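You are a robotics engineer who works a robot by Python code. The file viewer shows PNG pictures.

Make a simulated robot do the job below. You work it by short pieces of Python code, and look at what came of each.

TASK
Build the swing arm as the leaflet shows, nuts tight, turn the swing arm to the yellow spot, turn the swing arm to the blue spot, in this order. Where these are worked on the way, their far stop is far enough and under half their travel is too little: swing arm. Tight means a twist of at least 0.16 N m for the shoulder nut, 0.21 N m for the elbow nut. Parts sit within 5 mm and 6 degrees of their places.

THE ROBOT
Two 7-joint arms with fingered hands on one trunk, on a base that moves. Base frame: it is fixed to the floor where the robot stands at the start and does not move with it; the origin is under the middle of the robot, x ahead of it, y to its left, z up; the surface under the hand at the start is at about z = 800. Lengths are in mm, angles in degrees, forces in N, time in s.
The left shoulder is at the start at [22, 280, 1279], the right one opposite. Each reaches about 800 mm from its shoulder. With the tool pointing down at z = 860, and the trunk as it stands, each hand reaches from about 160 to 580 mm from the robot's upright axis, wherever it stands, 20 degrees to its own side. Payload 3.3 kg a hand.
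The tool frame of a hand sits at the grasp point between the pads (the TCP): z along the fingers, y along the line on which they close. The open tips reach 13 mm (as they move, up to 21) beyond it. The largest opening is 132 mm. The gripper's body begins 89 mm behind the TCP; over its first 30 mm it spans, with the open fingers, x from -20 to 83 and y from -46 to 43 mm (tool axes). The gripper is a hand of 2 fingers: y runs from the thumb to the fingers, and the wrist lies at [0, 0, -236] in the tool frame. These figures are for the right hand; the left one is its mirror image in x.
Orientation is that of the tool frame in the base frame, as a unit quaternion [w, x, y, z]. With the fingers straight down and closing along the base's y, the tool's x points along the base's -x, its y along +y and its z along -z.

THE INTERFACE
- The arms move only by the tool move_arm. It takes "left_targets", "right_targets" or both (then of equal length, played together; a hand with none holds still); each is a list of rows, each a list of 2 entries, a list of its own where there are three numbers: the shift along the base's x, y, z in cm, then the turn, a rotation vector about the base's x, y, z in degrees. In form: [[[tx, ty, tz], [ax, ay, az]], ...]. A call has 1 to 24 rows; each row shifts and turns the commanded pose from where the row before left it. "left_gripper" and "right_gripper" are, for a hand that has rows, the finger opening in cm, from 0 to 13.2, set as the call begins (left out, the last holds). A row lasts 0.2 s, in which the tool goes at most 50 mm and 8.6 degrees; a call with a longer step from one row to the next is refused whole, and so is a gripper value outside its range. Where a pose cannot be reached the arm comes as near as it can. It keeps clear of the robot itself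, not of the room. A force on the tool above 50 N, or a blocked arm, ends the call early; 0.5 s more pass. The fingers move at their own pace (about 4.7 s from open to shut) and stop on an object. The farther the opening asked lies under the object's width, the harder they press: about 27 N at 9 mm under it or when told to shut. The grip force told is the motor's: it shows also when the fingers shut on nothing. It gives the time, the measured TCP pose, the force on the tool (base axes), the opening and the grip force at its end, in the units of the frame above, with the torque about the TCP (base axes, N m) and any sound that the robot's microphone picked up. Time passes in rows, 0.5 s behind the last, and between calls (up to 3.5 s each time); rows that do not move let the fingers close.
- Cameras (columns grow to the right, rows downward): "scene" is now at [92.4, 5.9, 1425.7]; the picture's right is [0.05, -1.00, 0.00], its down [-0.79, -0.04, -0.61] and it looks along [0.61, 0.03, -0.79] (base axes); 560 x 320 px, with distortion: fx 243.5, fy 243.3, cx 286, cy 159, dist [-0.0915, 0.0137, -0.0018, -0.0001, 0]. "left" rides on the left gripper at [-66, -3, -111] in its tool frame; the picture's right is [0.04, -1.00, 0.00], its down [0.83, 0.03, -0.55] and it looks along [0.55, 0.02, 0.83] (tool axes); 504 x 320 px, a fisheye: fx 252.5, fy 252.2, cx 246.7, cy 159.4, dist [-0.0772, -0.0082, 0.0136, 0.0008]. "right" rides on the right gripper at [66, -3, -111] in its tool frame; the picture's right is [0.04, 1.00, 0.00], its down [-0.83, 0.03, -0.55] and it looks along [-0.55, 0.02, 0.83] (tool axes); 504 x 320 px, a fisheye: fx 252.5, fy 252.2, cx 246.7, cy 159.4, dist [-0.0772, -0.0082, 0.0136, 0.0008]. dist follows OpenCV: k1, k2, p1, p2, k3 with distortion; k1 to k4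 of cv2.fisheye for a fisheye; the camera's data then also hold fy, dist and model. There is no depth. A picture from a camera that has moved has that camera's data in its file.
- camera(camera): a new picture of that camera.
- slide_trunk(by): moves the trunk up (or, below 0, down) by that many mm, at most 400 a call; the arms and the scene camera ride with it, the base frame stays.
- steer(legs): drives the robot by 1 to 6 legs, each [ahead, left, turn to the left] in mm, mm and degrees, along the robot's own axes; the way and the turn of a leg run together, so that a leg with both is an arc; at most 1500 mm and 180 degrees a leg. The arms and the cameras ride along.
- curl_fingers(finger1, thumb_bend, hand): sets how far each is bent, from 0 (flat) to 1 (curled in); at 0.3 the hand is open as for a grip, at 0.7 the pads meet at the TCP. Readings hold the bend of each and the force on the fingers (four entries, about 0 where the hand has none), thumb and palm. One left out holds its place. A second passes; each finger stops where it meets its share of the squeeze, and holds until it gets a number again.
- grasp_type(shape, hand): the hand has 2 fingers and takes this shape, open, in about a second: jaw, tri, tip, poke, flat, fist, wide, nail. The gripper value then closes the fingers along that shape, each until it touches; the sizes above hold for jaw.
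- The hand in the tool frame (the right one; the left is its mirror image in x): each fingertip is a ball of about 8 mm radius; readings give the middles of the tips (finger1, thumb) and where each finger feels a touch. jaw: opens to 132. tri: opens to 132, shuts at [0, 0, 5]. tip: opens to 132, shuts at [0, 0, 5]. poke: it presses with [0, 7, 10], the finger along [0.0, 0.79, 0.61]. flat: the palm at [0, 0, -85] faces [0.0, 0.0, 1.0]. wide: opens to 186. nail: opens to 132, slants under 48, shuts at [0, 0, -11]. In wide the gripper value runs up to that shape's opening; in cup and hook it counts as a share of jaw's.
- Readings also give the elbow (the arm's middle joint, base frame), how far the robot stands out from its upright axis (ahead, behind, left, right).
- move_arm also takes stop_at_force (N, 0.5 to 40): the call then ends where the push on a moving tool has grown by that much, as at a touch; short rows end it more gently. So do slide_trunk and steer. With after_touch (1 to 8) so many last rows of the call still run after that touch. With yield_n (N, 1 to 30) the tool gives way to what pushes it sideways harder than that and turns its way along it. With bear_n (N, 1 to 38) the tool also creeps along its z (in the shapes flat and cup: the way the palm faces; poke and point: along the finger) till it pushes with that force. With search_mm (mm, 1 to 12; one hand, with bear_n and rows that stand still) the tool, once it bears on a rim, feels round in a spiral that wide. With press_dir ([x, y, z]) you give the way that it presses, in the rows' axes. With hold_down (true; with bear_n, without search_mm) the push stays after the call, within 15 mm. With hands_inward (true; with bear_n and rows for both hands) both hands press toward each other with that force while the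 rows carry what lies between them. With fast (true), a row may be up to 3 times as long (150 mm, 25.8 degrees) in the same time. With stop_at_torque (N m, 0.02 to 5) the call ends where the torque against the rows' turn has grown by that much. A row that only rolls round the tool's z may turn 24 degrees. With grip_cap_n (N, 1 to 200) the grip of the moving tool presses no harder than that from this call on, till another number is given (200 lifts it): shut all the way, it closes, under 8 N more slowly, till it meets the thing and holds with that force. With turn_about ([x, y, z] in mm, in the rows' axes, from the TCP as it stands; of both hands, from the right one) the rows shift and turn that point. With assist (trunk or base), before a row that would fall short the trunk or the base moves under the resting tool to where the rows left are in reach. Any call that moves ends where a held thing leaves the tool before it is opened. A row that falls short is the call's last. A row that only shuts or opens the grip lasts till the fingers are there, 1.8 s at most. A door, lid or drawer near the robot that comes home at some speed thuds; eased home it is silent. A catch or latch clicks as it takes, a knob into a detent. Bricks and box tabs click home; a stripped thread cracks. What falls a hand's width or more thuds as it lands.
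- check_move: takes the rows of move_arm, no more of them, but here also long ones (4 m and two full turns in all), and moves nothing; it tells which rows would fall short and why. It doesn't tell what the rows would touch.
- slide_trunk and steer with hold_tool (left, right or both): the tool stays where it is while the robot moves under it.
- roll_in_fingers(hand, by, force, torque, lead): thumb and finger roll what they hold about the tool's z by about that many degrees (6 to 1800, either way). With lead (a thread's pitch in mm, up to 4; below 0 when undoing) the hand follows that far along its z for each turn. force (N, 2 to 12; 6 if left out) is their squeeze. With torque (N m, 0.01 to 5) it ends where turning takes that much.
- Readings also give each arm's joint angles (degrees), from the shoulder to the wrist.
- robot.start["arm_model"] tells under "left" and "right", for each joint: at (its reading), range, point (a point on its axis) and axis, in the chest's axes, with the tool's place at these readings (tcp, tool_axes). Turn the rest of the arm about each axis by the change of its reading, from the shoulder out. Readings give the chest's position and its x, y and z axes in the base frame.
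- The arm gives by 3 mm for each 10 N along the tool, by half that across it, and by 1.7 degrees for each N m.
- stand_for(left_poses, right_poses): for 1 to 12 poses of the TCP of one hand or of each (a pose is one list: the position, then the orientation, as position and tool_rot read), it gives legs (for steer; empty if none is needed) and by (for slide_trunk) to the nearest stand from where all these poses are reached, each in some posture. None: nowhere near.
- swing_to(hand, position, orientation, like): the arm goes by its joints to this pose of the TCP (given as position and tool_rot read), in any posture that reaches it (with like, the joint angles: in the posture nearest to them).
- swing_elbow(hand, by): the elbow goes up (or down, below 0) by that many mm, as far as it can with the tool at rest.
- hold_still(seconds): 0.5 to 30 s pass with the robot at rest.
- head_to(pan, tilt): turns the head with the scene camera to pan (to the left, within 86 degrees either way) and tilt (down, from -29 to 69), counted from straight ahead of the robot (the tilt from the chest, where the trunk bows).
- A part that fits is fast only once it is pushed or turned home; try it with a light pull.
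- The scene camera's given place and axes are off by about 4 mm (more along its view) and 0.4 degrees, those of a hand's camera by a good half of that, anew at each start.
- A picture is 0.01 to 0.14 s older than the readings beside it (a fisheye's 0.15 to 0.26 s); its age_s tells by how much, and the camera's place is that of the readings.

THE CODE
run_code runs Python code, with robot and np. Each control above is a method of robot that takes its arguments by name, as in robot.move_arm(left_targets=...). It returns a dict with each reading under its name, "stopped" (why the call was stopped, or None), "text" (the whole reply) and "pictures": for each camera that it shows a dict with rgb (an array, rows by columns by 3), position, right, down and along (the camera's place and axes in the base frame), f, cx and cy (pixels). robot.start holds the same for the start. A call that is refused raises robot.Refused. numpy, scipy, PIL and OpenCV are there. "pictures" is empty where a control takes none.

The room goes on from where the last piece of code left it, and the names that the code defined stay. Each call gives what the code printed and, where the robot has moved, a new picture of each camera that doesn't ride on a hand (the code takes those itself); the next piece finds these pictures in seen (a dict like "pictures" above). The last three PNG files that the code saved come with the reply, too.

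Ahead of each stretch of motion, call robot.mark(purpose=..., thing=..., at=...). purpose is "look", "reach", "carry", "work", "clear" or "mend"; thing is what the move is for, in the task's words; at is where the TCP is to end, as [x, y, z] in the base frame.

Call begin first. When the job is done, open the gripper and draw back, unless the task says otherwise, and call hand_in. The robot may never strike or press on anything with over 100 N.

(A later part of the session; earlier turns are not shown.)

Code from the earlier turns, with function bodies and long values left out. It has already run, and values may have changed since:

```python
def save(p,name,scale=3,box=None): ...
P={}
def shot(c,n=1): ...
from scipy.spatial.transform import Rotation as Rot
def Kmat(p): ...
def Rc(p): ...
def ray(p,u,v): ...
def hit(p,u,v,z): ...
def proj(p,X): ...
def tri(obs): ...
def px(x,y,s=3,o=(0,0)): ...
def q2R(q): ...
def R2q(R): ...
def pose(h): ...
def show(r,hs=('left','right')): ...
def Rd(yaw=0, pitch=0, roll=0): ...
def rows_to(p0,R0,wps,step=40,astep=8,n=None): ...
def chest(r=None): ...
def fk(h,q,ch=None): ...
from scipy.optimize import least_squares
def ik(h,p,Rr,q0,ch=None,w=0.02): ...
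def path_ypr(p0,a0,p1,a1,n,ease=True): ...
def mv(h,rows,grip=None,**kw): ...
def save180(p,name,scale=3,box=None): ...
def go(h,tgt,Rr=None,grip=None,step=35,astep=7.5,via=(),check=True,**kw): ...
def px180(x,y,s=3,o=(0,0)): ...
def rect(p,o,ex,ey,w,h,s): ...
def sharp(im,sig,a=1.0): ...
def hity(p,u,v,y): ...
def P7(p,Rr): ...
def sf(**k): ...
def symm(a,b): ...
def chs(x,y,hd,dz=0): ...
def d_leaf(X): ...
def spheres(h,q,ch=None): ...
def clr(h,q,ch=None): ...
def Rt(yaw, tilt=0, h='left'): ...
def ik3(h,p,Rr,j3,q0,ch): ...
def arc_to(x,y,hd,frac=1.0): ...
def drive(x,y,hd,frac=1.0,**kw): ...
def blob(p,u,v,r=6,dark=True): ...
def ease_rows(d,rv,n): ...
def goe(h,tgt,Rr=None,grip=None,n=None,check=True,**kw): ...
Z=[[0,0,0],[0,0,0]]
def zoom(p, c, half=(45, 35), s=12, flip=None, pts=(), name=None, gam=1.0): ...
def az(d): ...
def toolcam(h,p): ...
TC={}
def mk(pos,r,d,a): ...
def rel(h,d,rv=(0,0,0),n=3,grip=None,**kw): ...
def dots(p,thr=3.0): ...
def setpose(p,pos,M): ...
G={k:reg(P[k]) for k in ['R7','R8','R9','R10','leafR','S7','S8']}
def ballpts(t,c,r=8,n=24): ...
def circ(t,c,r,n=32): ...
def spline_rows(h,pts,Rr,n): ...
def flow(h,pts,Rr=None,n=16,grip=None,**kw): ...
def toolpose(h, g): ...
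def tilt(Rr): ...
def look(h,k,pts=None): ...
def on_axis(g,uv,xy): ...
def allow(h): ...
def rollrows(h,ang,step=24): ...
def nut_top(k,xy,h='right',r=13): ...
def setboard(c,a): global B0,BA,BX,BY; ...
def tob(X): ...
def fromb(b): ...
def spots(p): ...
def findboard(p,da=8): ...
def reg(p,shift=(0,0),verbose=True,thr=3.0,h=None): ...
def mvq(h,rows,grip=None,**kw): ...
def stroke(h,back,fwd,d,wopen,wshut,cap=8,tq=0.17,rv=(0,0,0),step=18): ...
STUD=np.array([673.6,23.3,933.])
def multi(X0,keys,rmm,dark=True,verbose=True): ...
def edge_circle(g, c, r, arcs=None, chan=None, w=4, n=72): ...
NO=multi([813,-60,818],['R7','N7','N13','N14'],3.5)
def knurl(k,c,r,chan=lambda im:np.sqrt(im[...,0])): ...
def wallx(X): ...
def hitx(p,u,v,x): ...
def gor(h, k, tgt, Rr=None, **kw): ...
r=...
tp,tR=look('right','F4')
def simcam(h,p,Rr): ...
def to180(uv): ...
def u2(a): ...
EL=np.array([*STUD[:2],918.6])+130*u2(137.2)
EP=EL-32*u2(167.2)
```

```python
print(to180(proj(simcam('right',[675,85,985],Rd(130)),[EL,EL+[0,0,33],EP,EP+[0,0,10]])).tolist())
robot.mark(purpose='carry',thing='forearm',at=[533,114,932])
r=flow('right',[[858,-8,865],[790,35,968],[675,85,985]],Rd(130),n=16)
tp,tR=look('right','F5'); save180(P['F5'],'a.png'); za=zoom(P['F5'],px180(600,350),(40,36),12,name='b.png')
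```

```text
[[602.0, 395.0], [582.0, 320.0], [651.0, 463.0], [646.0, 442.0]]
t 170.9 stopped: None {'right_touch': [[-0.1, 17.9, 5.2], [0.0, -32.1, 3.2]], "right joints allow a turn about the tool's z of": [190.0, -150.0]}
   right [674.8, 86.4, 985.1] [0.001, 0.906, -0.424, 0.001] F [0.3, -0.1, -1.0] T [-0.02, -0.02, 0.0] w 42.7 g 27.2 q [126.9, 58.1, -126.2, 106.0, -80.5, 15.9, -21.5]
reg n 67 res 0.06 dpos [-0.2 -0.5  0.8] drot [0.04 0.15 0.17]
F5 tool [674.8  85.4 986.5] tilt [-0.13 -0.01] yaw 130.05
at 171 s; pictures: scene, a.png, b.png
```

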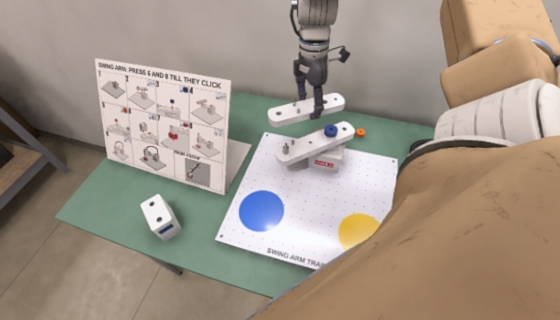

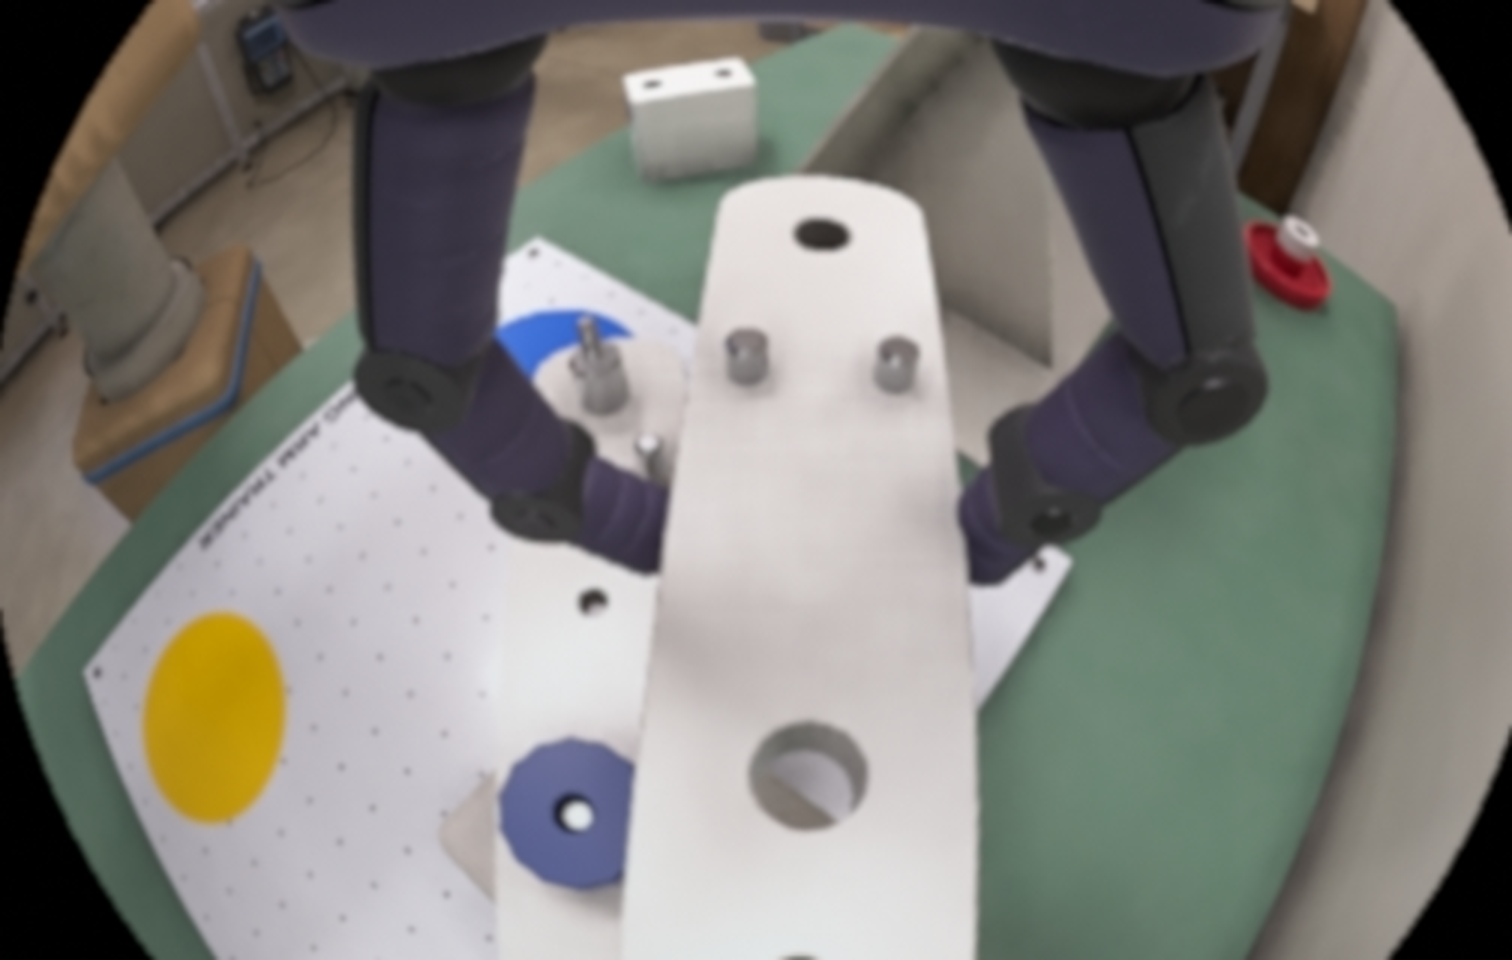

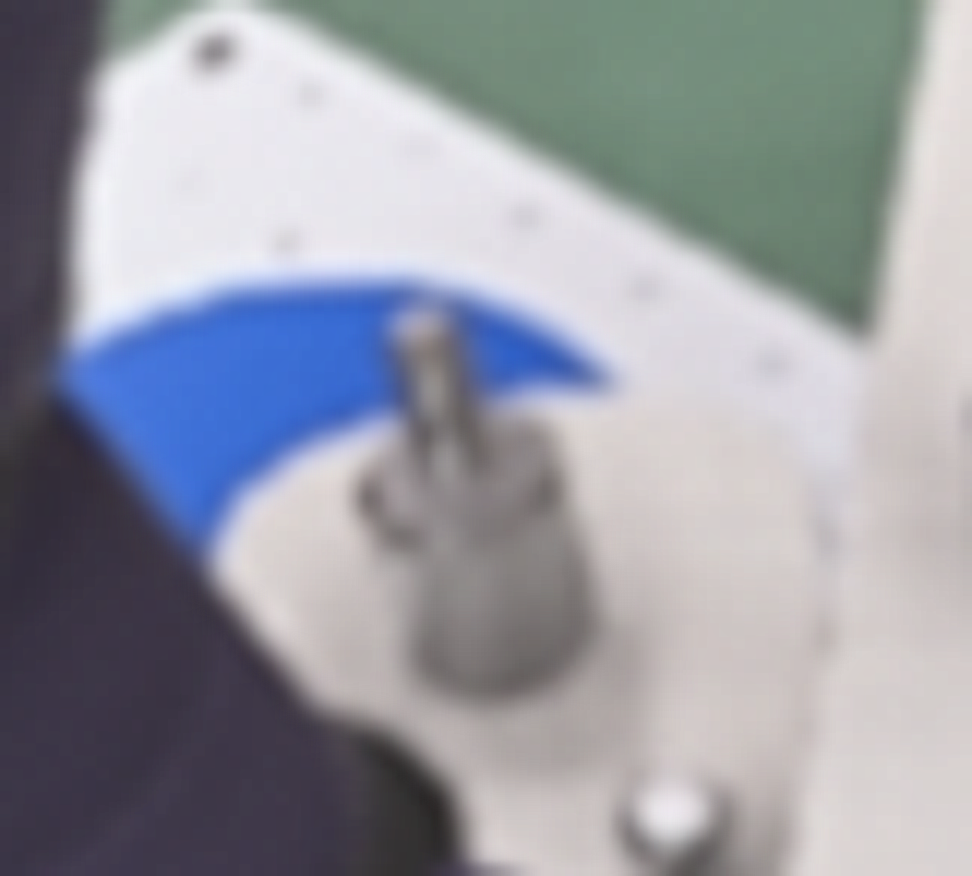

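```python
q=G['F5']; t=toolcam('right',q)
sb=hit(q,*za(503,625),918.6); st_=hit(q,*za(460,488),936.4); tip=hit(q,*za(423,322),952.5); pt=hit(q,*za(670,815),928.6)
print(sb,st_,tip,pt,az(sb-pt),np.linalg.norm((sb-pt)[:2]),az(sb-STUD),np.linalg.norm((sb-STUD)[:2]))
print('tip tri',tri([(q,*za(423,322)),(G['N14'],*px180(98,347,2))]))
# upper arm's own geometry, from when it was in the hand
t6=toolcam('right',P['R6']); a=hit(t6,*px180(781.5,234),-5.2)-[7.5,0,0]; b=hit(t6,*px180(856.5,307),-5.2)-[3.5,.5,0]; c=hit(t6,*px180(754,815),-5.2); print(a,b,c,az(b-a)-az(c-a),np.linalg.norm(b-a))
rh=blob(q,*px180(822,234),13); e=edge_circle(t,hit(t,*px180(808.5,775),-5),7.9,w=1.5)
for z in (-6,-5,-4):
    X=np.array([hit(t,u,v,z)[:2] for u,v in e[:,:2]]); s=least_squares(lambda x:np.linalg.norm(X-x[:2],axis=1)-x[2],[*X.mean(0),8],loss='soft_l1',f_scale=.2).x
    a=hit(t,*rh,z); print(z,s,a,np.linalg.norm(a[:2]-s[:2]),az(np.r_[s[:2],z]-a),'w',hit(t,*px180(640,750),z)[1]-hit(t,*px180(976,765),z)[1],hit(t,*px180(712,240),z)[1]-hit(t,*px180(928,245),z)[1])
```

```text
[578.095 113.153 918.6  ] [579.048 112.002 936.4  ] [577.975 112.971 952.5  ] [608.66  105.525 928.6  ] 165.98829858353284 31.502032102318974 136.74665347882495 131.12855927639833
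tip tri (array([580.1, 111.8, 953.6]), [array([-0.2, -1. ]), array([1.1, 0.3])])
[-79.86    0.973  -5.2  ] [-51.844 -15.636  -5.2  ] [51.154  0.949 -5.2  ] -30.651301383946716 32.56919892181102
-6 [45.07  -6.454  8.266] [-71.644  -8.095  -6.   ] 116.72602075866241 0.8053250323810061 w 48.50473916651572 48.9909321948936
-5 [44.877 -6.498  8.344] [-72.941  -8.154  -5.   ] 117.8292376061609 0.8052692539691155 w 48.96319605844876 49.45398448407029
-4 [44.684 -6.542  8.422] [-74.237  -8.214  -4.   ] 118.9324534801468 0.8052132857939733 w 49.4216529503818 49.91703677324698
at 171 s; pictures: none, as the robot has not moved
```

```python
EL=np.array([578.5,112.6,953.]); hcF=np.array([44.5,-6.6,-3.2])
tR4=toolpose('right',G['F4'])[1]
RFp=Rot.from_euler('z',167.4-92.66,degrees=True)*tR4
tg=EL+[0,0,18.5+6]-RFp.apply(hcF); print(tg)
r=gor('right','F5',tg,RFp,n=10)
tp,tR=look('right','F6'); save180(P['F6'],'a.png'); za=zoom(P['F6'],px180(808,775),(30,26),16,name='b.png',gam=.7)
print(tR.inv().apply(EL-tp))
```

```text
[533.627 115.918 974.431]
t 173.3 stopped: None {'right_touch': [[0.4, 18.5, 5.0], [0.1, -32.8, 3.9]], "right joints allow a turn about the tool's z of": [190.0, -150.0]}
   right [532.8, 116.2, 973.0] [-0.011, 0.994, -0.112, 0.0] F [-0.7, -0.2, -1.0] T [-0.03, 0.02, 0.03] w 42.7 g 26.7 q [122.1, 42.7, -118.7, 127.1, -70.7, 12.5, -21.0]
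reg n 71 res 0.04 dpos [ 2.8 -1.1 -0.6] drot [-0.63  0.07 -0.62]
F6 tool [536.8 116.3 974. ] tilt [0.18 0.72] yaw 166.54
[41.359 -5.861 21.096]
at 173 s; pictures: scene, a.png, b.png
```

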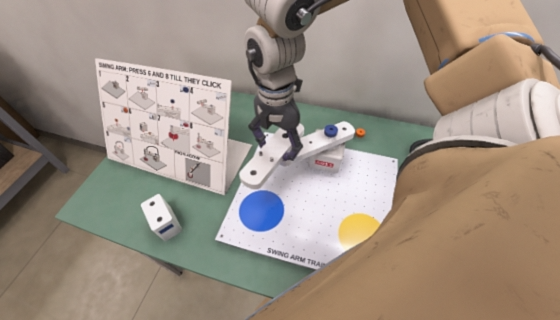

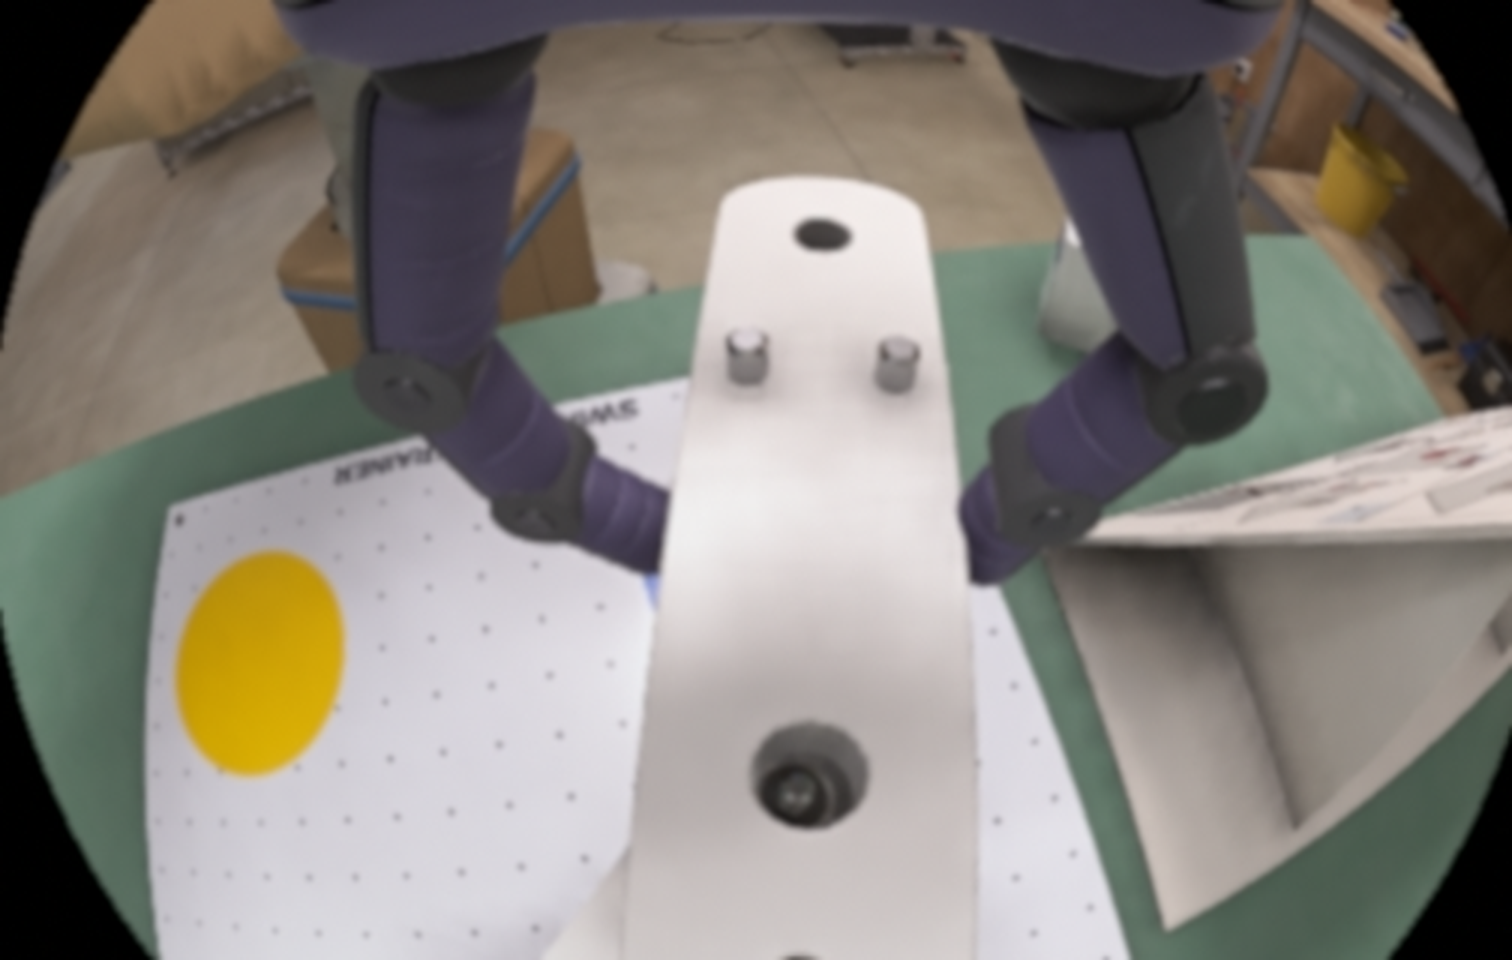

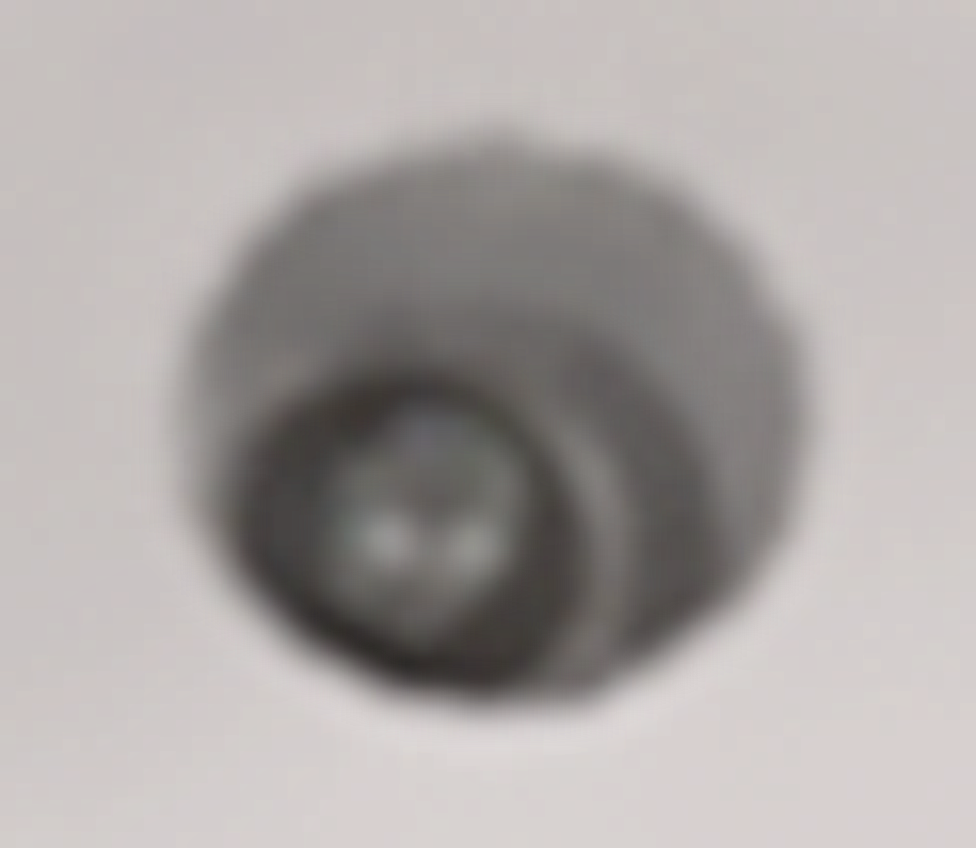

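```python
r=show(robot.hold_still(seconds=0.5),'right')
tp,tR=look('right','F7'); za=zoom(P['F7'],px180(808,775),(30,26),16,name='b.png',gam=.7,pts=np.r_[circ(G['F7'],EL,2.7,12),circ(G['F7'],EL-[0,0,16.6],8,24)])
print(tR.inv().apply(EL-tp))
_ease=ease_rows
def ease_rows(d,rv,n): return _ease(d,rv,min(n,23))+[Z]
_spl=spline_rows
def spline_rows(h,pts,Rr,n): return _spl(h,pts,Rr,min(n,23))+[Z]
```

```text
t 173.8 stopped: None {'left_mean force': [0.41, -0.41, -0.17], 'right_mean force': [-0.5, -0.28, -1.74], 'right_touch': [[-0.8, 18.2, 5.5], [-0.3, -31.2, 4.1]]}
   right [533.0, 116.3, 973.0] [-0.011, 0.994, -0.113, 0.0] F [-0.6, 0.1, -1.7] T [0.0, -0.01, 0.01] w 42.7 g 26.5 q [122.1, 42.8, -118.7, 127.0, -70.7, 12.6, -21.1]
reg n 73 res 0.06 dpos [ 0.2 -0.6 -1.5] drot [-0.31  0.23  0.28]
F7 tool [533.9 116.6 973.3] tilt [-0.09  1.02] yaw 167.37
[44.489 -5.519 20.184]
at 174 s; pictures: scene, b.png
```

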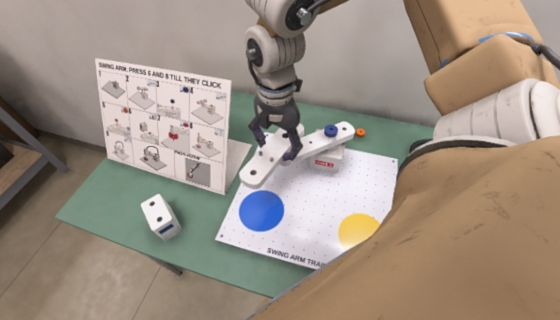

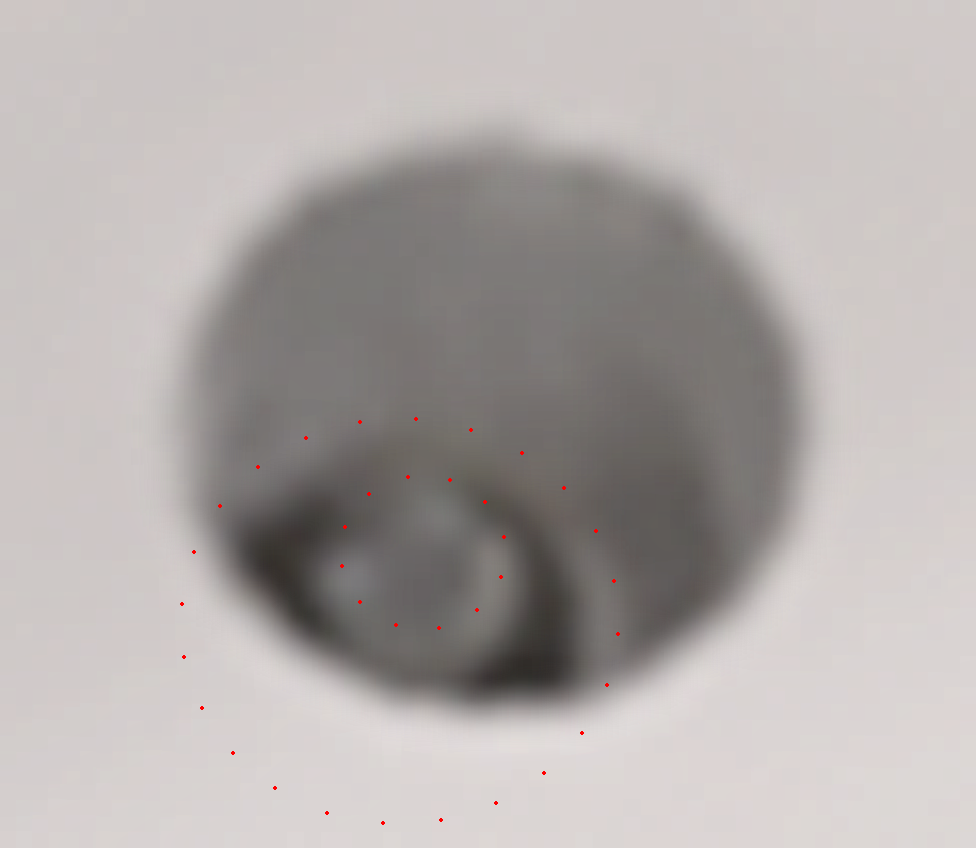

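```python
EL=np.array([578.8,112.55,953.])
hb=hcF+tR4.inv().apply([0,0,-18.3])
d=EL-(tp+tR.apply(hb)); print(d)
r=rel('right',[d[0],d[1],-18],n=4,stop_at_force=4)
tp,tR=look('right','F8'); za=zoom(P['F8'],px180(808,775),(30,26),16,name='b.png',gam=.7,pts=np.r_[circ(G['F8'],EL,2.7,12),circ(G['F8'],EL-[0,0,16.6],8,24)])
print(EL-(tp+tR.apply(hb)))
```

```text
[ 0.012 -0.726 -5.099]
t 175.1 stopped: None {'right_touch': [[0.1, 18.4, 4.9], [0.2, -32.0, 4.0]], "right joints allow a turn about the tool's z of": [190.0, -150.0]}
   right [532.7, 116.5, 954.5] [-0.009, 0.994, -0.113, -0.001] F [0.0, 0.2, -1.4] T [-0.01, -0.04, -0.01] w 42.7 g 26.6 q [119.0, 42.5, -119.6, 126.5, -69.5, 9.4, -21.4]
reg n 73 res 0.05 dpos [ 0.  -0.7  0.8] drot [-0.22  0.17  0.17]
F8 tool [533.1 116.1 956. ] tilt [-0.13  0.97] yaw 167.33
[ 0.867 -0.206 12.231]
at 175 s; pictures: scene, b.png
```

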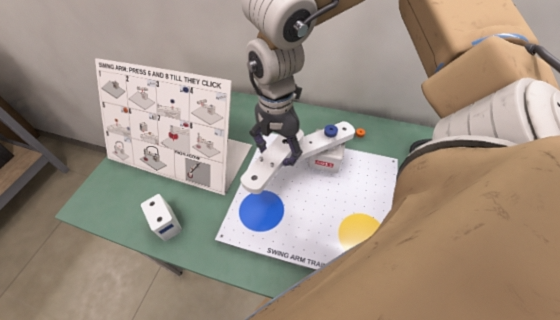

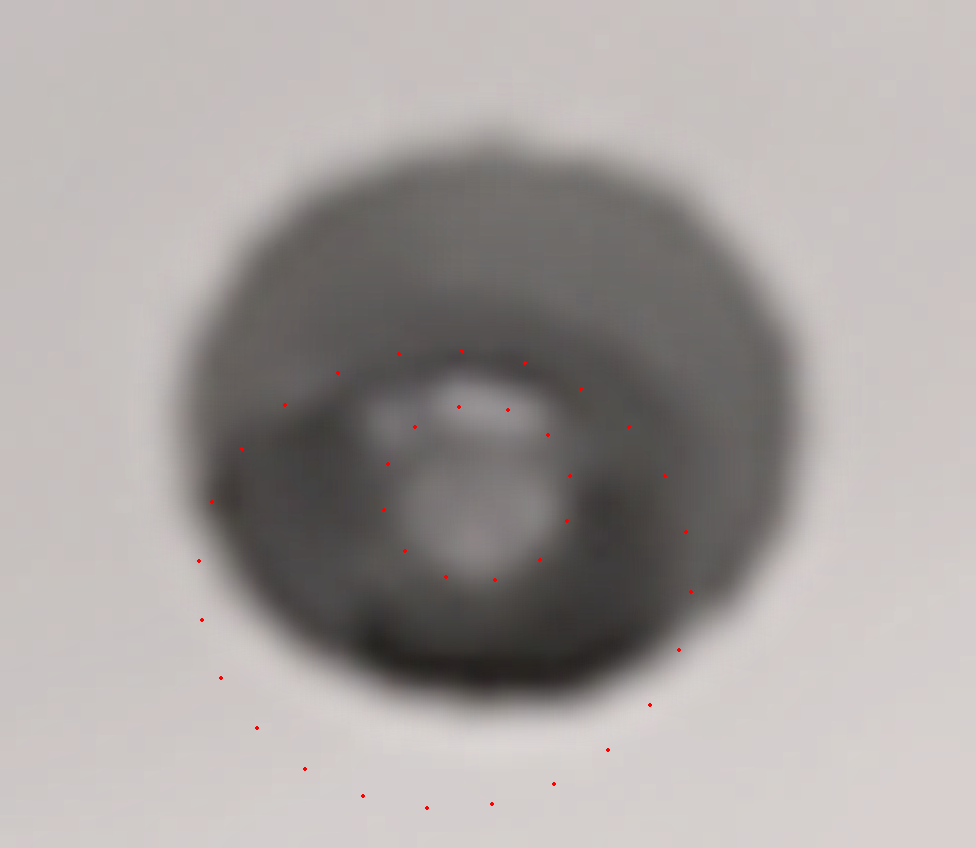

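```python
r=mv('right',[[[.07,-.02,-.05],[0,0,0]]]+[[[0,0,-.18],[0,0,0]]]*14,stop_at_force=4)
tp,tR=look('right','F9'); za=zoom(P['F9'],px180(808,775),(30,26),16,name='b.png',gam=.7); save180(P['F9'],'a.png')
print(EL-(tp+tR.apply(hb)))
```

```text
t 178.6 stopped: stopped in row 15 (right hand): the force on the tool changed by as much as was asked; the commanded pose now lies on the row's line, as far along as the tool got {'right_touch': [[0.4, 18.5, 5.1], [-0.3, -31.5, 3.6]], "right joints allow a turn about the tool's z of": [190.0, -150.0], 'stopped in row 15 (right hand)': "the force on the tool changed by as much as was asked; the commanded pose now lies on the row's line, as far along as the tool got"}
   right [534.1, 115.1, 932.9] [-0.009, 0.994, -0.113, 0.0] F [0.2, -0.4, 0.2] T [0.0, -0.05, 0.03] w 42.7 g 27.5 q [115.4, 42.3, -120.5, 125.8, -68.2, 5.5, -22.0]
reg n 73 res 0.05 dpos [-0.3 -1.  -0.6] drot [-0.36  0.25  0.25]
F9 tool [534.3 115.8 933.9] tilt [-0.07  0.89] yaw 167.34
[-0.362  0.123 34.355]
at 179 s; pictures: scene, b.png, a.png
```

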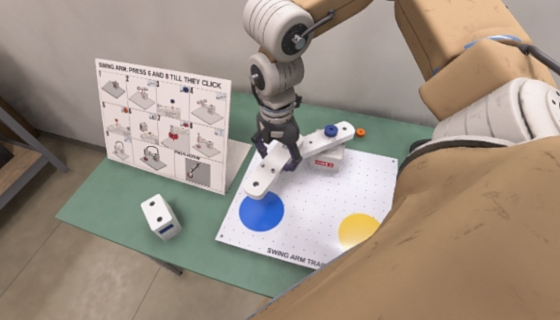

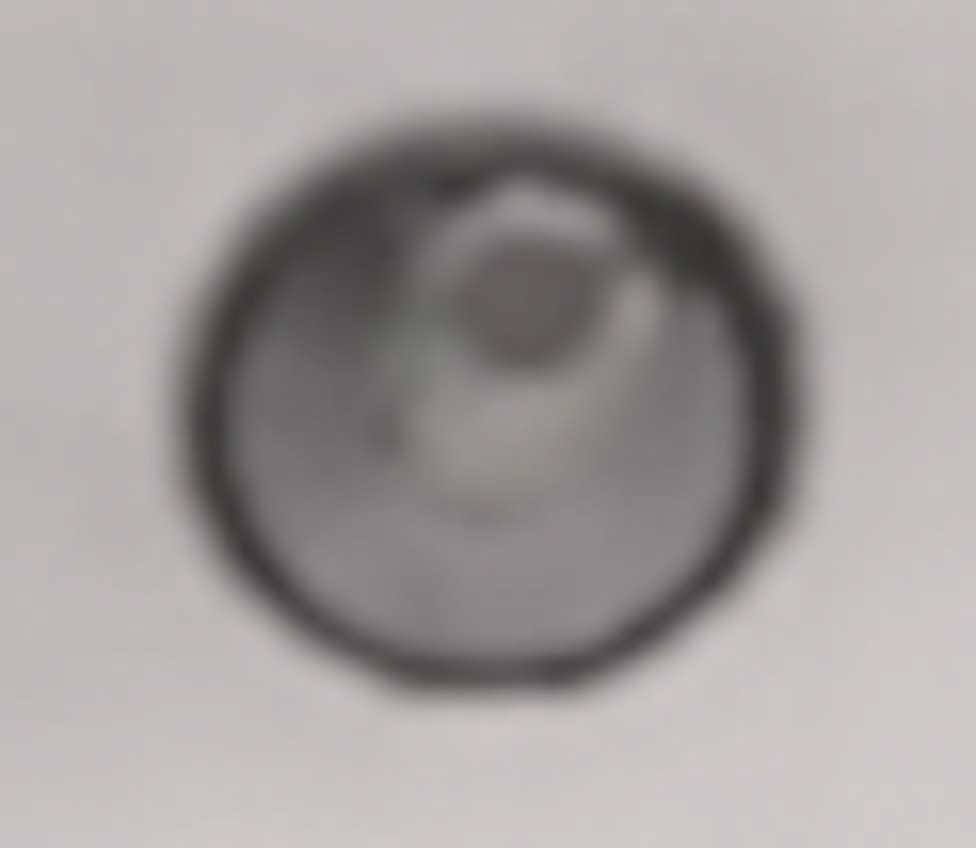

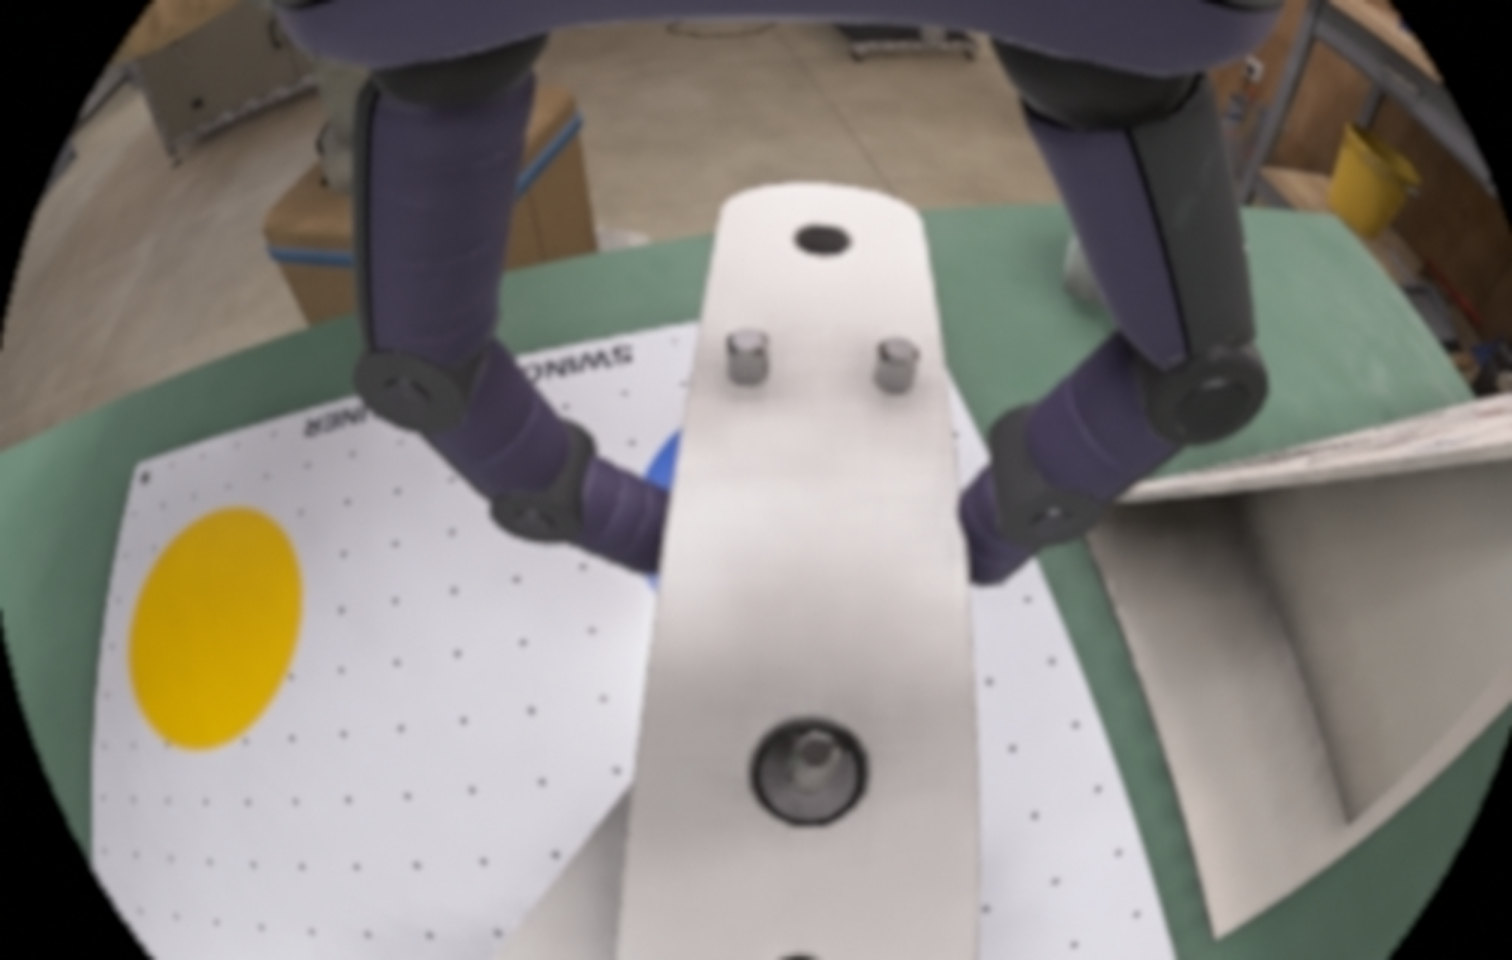

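```python
robot.mark(purpose='clear',thing='forearm',at=[540,114,985])
r=mv('right',[[[0,0,.08],[0,0,0]]]+[Z]*5,grip=76); print(r['right_fingertips'])
tp,tR=look('right','F10'); save180(P['F10'],'a.png',2)
q=G['F10']; uv=blob(q,*px180(822,245),13); d=ray(q,*uv)
for z in (937,934,931): print(z,np.linalg.norm((hit(q,*uv,z)-EL)[:2]),az(hit(q,*uv,z)-EL))
```

```text
t 180.8 stopped: None {'left_mean force': [-0.12, 0.12, 0.27], 'right_mean force': [0.24, 0.13, -0.18], "right joints allow a turn about the tool's z of": [190.0, -150.0]}
   right [533.9, 117.0, 934.1] [-0.009, 0.994, -0.113, -0.001] F [-0.1, 0.7, 0.9] T [0.04, 0.02, -0.02] w 78.2 g 0.1 q [115.5, 42.5, -120.5, 125.8, -68.2, 5.7, -22.2]
[[0.0, 45.8, 4.5], [-0.9, -47.3, 5.0]]
reg n 77 res 0.06 dpos [ 0.2 -0.2 -0.7] drot [-0.25  0.09  0.13]
F10 tool [534.3 115.7 934.3] tilt [-0.11  0.92] yaw 167.34
937 115.76700103834176 166.56038415468245
934 119.56848525697444 166.47752243791246
931 123.37020414375937 166.39976742308968
at 181 s; pictures: scene, a.png
```

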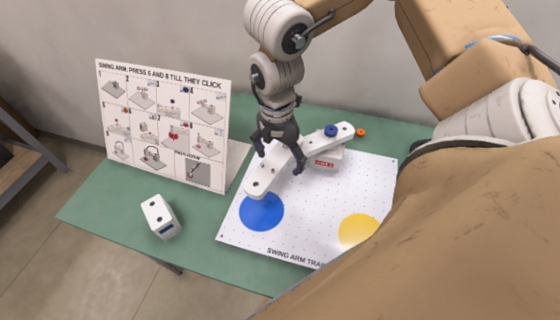

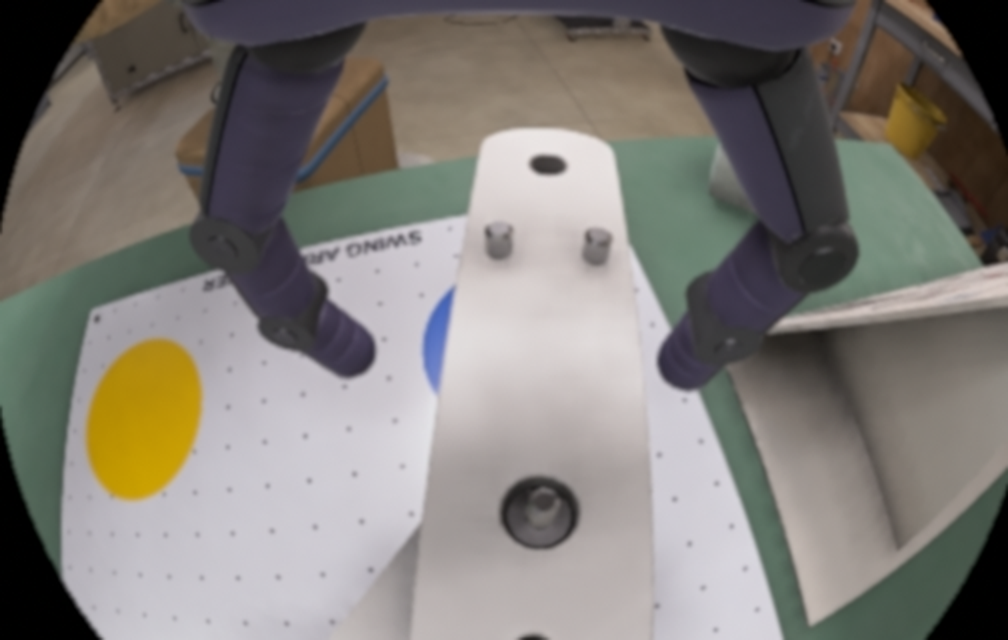

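```python
robot.mark(purpose='reach',thing='elbow nut',at=[817,-58,817])
r=mv('right',[[[0,0,1.0],[0,0,0]],[[.3,0,2.0],[0,0,0]],[[.8,0,1.8],[0,0,-2]]])
r=flow('right',[[690,60,978],[800,-42,915],[816.5,-58.5,850],[816.5,-58.5,819]],Rd(115),n=22,grip=44)
tp,tR=look('right','O1'); q=G['O1']; t=toolcam('right',q)
h1=blob(q,*proj(q,NO)[0],11); X=hit(q,*h1,818.2); print(X,tri([(q,*h1),(G['F1'],*blob(G['F1'],*px180(545,822),9))])); c=tR.inv().apply(X-tp); print(c); ft=r['right_fingertips']; print(ft)
za=zoom(q,px180(772,540),(85,50),7,name='a.png',pts=np.r_[ballpts(t,ft[0]),ballpts(t,ft[1]),circ(t,c,15),circ(t,c+[0,0,14],15)])
```

```text
t 181.9 stopped: None {"right joints allow a turn about the tool's z of": [190.0, -150.0]}
   right [545.8, 114.9, 983.4] [-0.009, 0.992, -0.129, 0.0] F [-0.2, 0.6, -0.2] T [0.0, -0.01, 0.01] w 78.2 g 0.0 q [122.9, 45.0, -117.5, 125.6, -73.4, 14.5, -22.5]
t 187.0 stopped: None {"right joints allow a turn about the tool's z of": [220.0, -120.0]}
   right [816.5, -57.3, 815.8] [0.002, 0.845, -0.535, 0.003] F [0.3, -0.9, -0.1] T [0.0, -0.01, -0.03] w 43.6 g 0.1 q [93.9, 77.3, -123.0, 75.4, -60.8, 7.6, -50.1]
reg n 46 res 0.05 dpos [ 1.9  1.7 -0.4] drot [0.08 0.4  0.23]
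O1 tool [817.8 -57.6 816. ] tilt [-0.2  -0.26] yaw 115.51
[816.459 -58.347 818.2  ] (array([816.5, -58.4, 818.3]), [array([-0., -0.]), array([0., 0.])])
[ 0.131  1.596 -2.161]
[[0.1, 30.3, 5.7], [-0.8, -30.8, 4.7]]
at 187 s; pictures: scene, a.png
```

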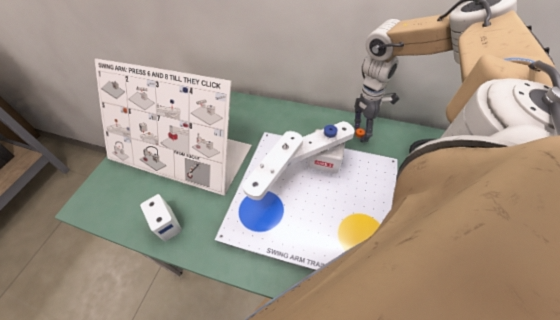

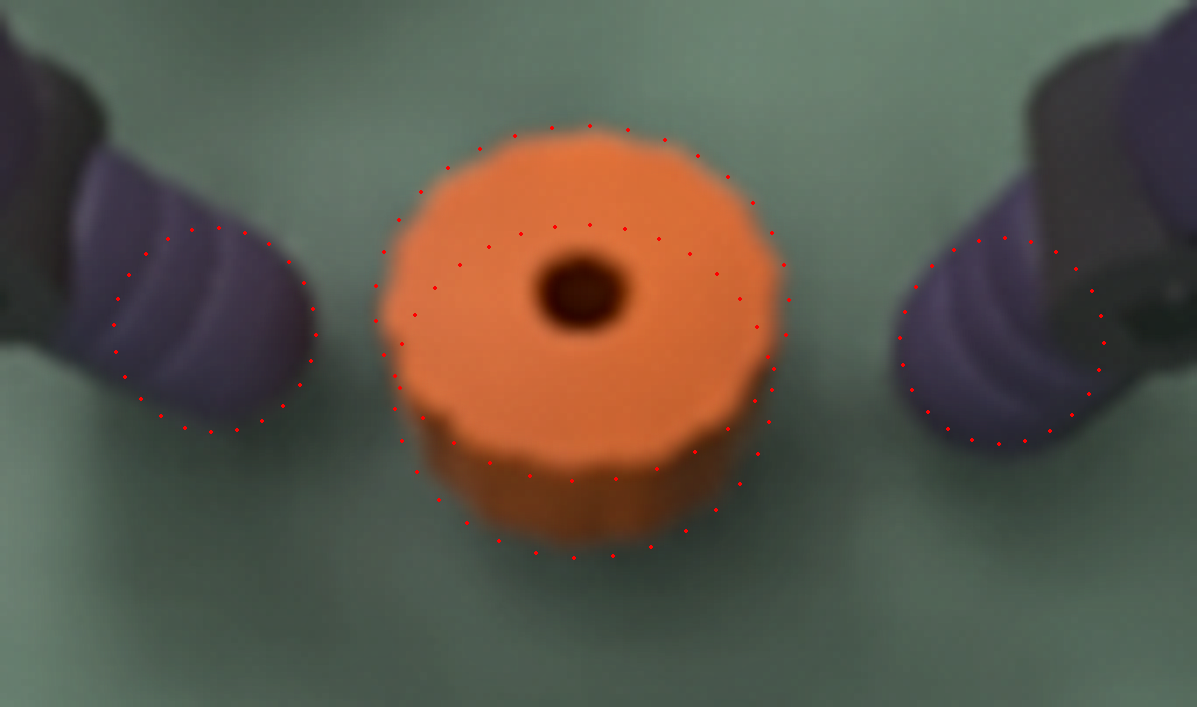

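```python
d=tR.apply([0.1,1.4,-0.8])
r=mv('right',[[list(map(float,d/10)),[0,0,0]]]+[Z]*6,grip=15,grip_cap_n=8)
P['O2']=p=shot('right',4); h2=blob(p,*h1,11); cO=hit(t,*h2,-2.5); print(cO)
robot.mark(purpose='carry',thing='elbow nut',at=[579,113,962])
RO=Rd(248); tg=np.array([*EL[:2],975])-RO.apply([cO[0],cO[1],0])
r=flow('right',[[812,-54,870],[770,-15,965],[660,65,990],[590,107,985],tg],RO,n=23)
tp,tR=look('right','O3'); q=G['O3']; cO=hit(t,*blob(q,*h2,11),-2.5); print(cO,'stud in tool',tR.inv().apply(EL-tp))
save180(q,'a.png',2); za=zoom(q,px180(772,560),(60,50),8,name='b.png',pts=np.r_[circ(t,cO,14.5),circ(t,cO+[0,0,14],14.5),circ(q,[*EL[:2],936.8],8.4)])
```

```text
t 188.4 stopped: None {'left_mean force': [-0.02, 0.02, 0.14], 'right_mean force': [-0.11, 0.05, 0.15], 'right_touch': [[0.9, 14.7, 5.0], [-0.3, -13.2, 5.0]], "right joints allow a turn about the tool's z of": [220.0, -120.0]}
   right [814.6, -60.1, 816.5] [0.002, 0.845, -0.535, 0.003] F [0.2, -0.5, -0.2] T [-0.04, 0.0, 0.0] w 24.9 g 7.9 q [94.0, 77.6, -122.9, 76.0, -60.9, 7.3, -50.0]
[ 0.111  1.201 -2.5  ]
t 193.6 stopped: None {'right_touch': [[0.0, 15.0, 5.5], [-0.3, -12.5, 3.3]], "right joints allow a turn about the tool's z of": [280.0, -60.0]}
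   right [577.6, 115.8, 977.4] [0.002, 0.832, 0.555, -0.003] F [0.8, -0.6, -0.7] T [0.0, 0.03, 0.0] w 24.9 g 7.8 q [128.0, 44.4, -129.5, 119.5, -67.4, 16.8, -113.1]
reg n 59 res 0.1 dpos [ 0.  -0.1 -1.5] drot [-0.35 -0.23  0.28]
O3 tool [577.6 115.5 976.9] tilt [ 0.11 -0.83] yaw -112.16
[ 0.127  0.759 -2.5  ] stud in tool [-1.951  2.002 23.932]
at 194 s; pictures: scene, a.png, b.png
```

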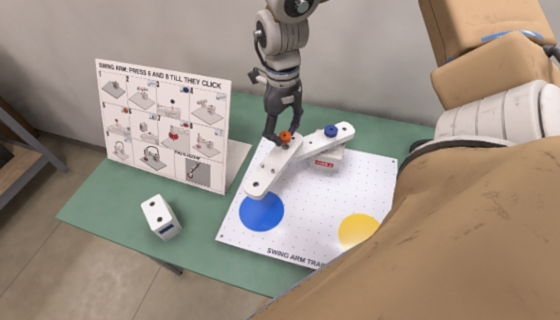

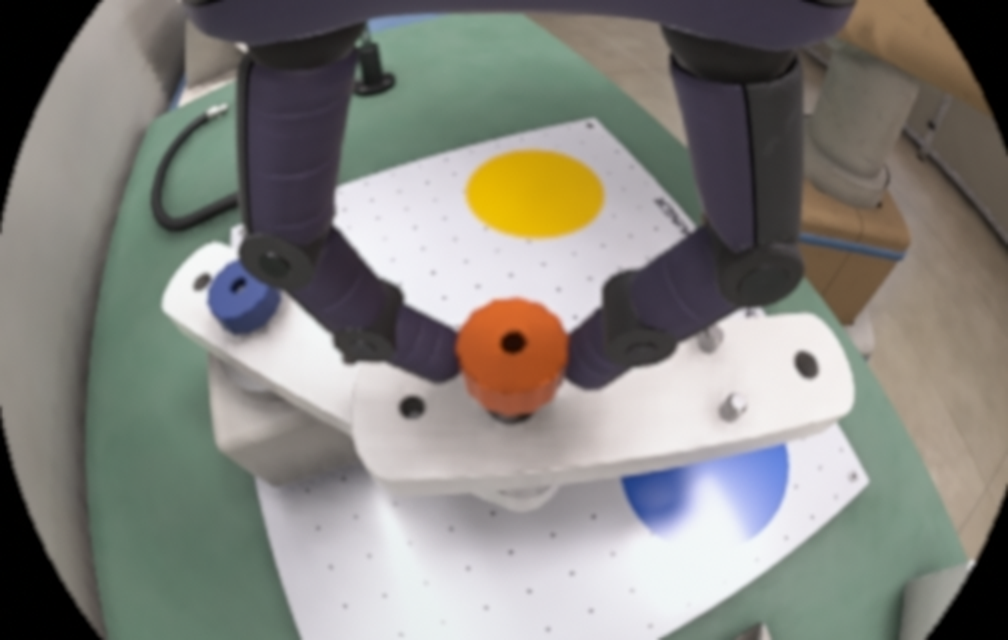

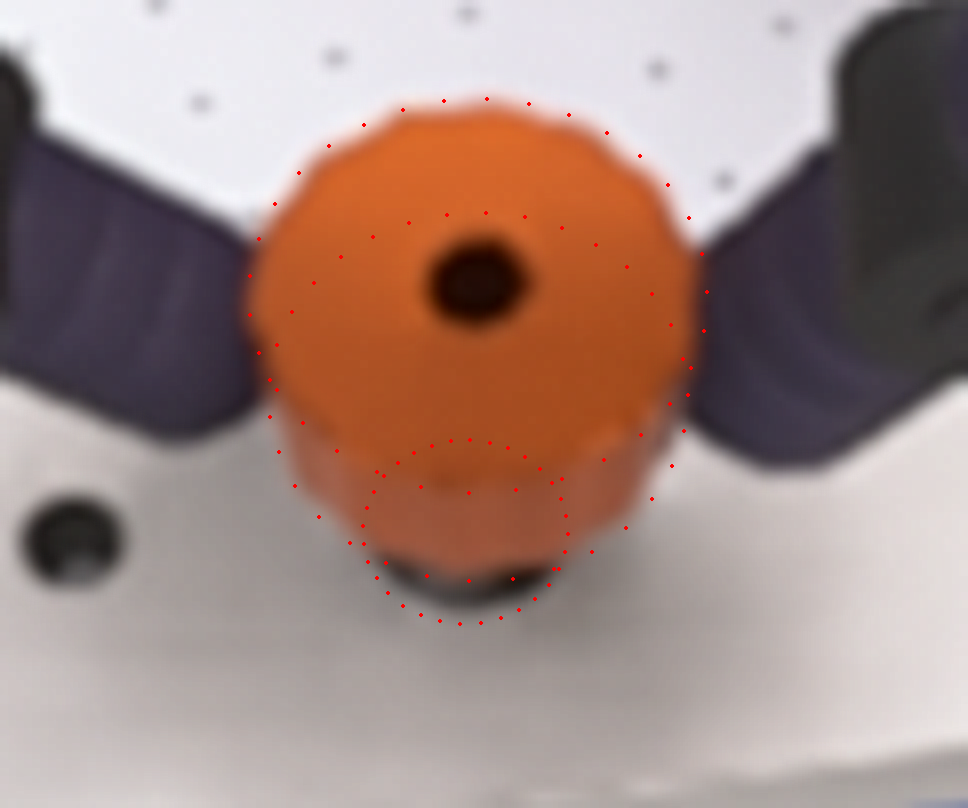

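```python
def fore_pose(q,zp=938,zr=933.8):
    uvp=blob(q,*proj(q,np.r_[EL[:2],zp]-32*u2(166.6))[0],9); uvr=blob(q,*proj(q,np.r_[EL[:2],zr]+120*u2(166.6))[0],11)
    a=hit(q,*uvp,zp); b=hit(q,*uvr,zr); L=np.linalg.norm(b-a); print('pin',a,'rod',b,'L',round(L,2),'az',round(az(b-a),2)); return a+(b-a)*32/L
e=fore_pose(q); print(e,np.linalg.norm((e-STUD)[:2]),az(e-STUD))
print(hit(q,*za(468,606),937), hit(q,*za(468,606),937)-8.2*tR.apply([1,0,0]))
print('blue',hit(q,*blob(q,*px180(238,285,2),7),937.2))
```

```text
pin [609.843 103.409 938.   ] rod [462.364 140.65  933.8  ] L 152.17 az 165.83
[578.828 111.241 937.117] 129.28753879062918 137.14105366199254
[580.912 119.092 937.   ] [577.819 111.498 937.103]
blue [674.307  21.841 937.2  ]
at 194 s; pictures: none, as the robot has not moved
```

```python
def elbow_off(k):
    q=G[k]; tp,tR=toolpose('right',q); e=fore_pose(q); et=tR.inv().apply(e-tp); R0=pose('right')[1]
    d=R0.apply(et-[cO[0],cO[1],12]); print('elbow in tool',et.round(2),'shift',d.round(2)); return d
d=elbow_off('O3')
r=rel('right',[d[0],d[1],-6],n=3)
tp,tR=look('right','O4'); d=elbow_off('O4')
```

```text
pin [609.843 103.409 938.   ] rod [462.364 140.65  933.8  ] L 152.17 az 165.83
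elbow in tool [-2.95  2.41 39.83] shift [  0.26  -3.66 -27.81]
t 194.6 stopped: None {'right_touch': [[0.4, 14.9, 5.2], [0.9, -13.1, 5.1]], "right joints allow a turn about the tool's z of": [280.0, -60.0]}
   right [577.6, 110.1, 971.2] [0.002, 0.832, 0.555, -0.003] F [-0.5, 0.3, -0.1] T [-0.01, 0.0, 0.02] w 24.9 g 7.9 q [127.5, 45.2, -129.9, 120.3, -67.1, 15.6, -113.0]
reg n 59 res 0.11 dpos [ 1.  -1.3  0.3] drot [-0.13 -0.2   0.25]
O4 tool [578.7 110.9 971.7] tilt [ 0.02 -0.69] yaw -112.25
pin [610.185 103.28  938.   ] rod [462.288 140.53  933.8  ] L 152.57 az 165.86
elbow in tool [ 0.75  0.15 34.6 ] shift [ -0.39   0.66 -22.61]
at 195 s; pictures: scene
```

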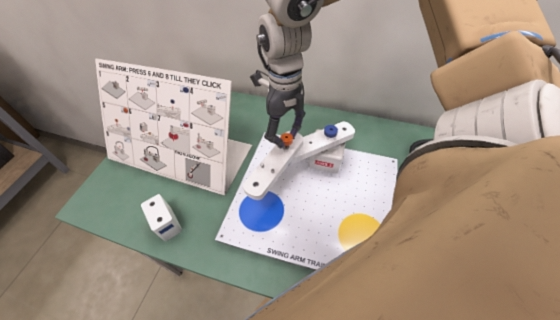

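```python
r=mv('right',[[[-.03,.055,-.05],[0,0,0]]]+[[[0,0,-.1],[0,0,0]]]*19,stop_at_force=3)
tp,tR=look('right','O5'); d=elbow_off('O5'); q=G['O5']; print(hit(t,*blob(q,*h2,11),-2.5))
za=zoom(q,px180(772,560),(60,50),8,name='b.png',pts=np.r_[circ(t,cO,14.5),circ(t,cO+[0,0,14],14.5)],gam=.7)
```

```text
t 198.5 stopped: stopped in row 17 (right hand): the force on the tool changed by as much as was asked; the commanded pose now lies on the row's line, as far along as the tool got {'right_touch': [[0.5, 14.8, 5.1], [0.1, -13.0, 4.1]], "right joints allow a turn about the tool's z of": [280.0, -60.0], 'stopped in row 17 (right hand)': "the force on the tool changed by as much as was asked; the commanded pose now lies on the row's line, as far along as the tool got"}
   right [576.2, 111.4, 957.3] [0.002, 0.832, 0.555, -0.003] F [1.9, -0.2, 1.2] T [0.01, -0.05, 0.03] w 24.9 g 7.7 q [122.7, 46.2, -126.3, 120.0, -69.0, 12.8, -113.2]
reg n 64 res 0.09 dpos [ 0.7 -1.2 -0.1] drot [-0.1  -0.36  0.24]
O5 tool [577.1 111.4 957.5] tilt [ 0.11 -0.69] yaw -112.25
pin [608.215 101.469 938.   ] rod [460.58  137.337 933.8  ] L 151.99 az 166.34
elbow in tool [-1.93  0.83 20.44] shift [-0.74 -1.98 -8.43]
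[-0.051  0.835 -2.5  ]
at 199 s; pictures: scene, b.png
```

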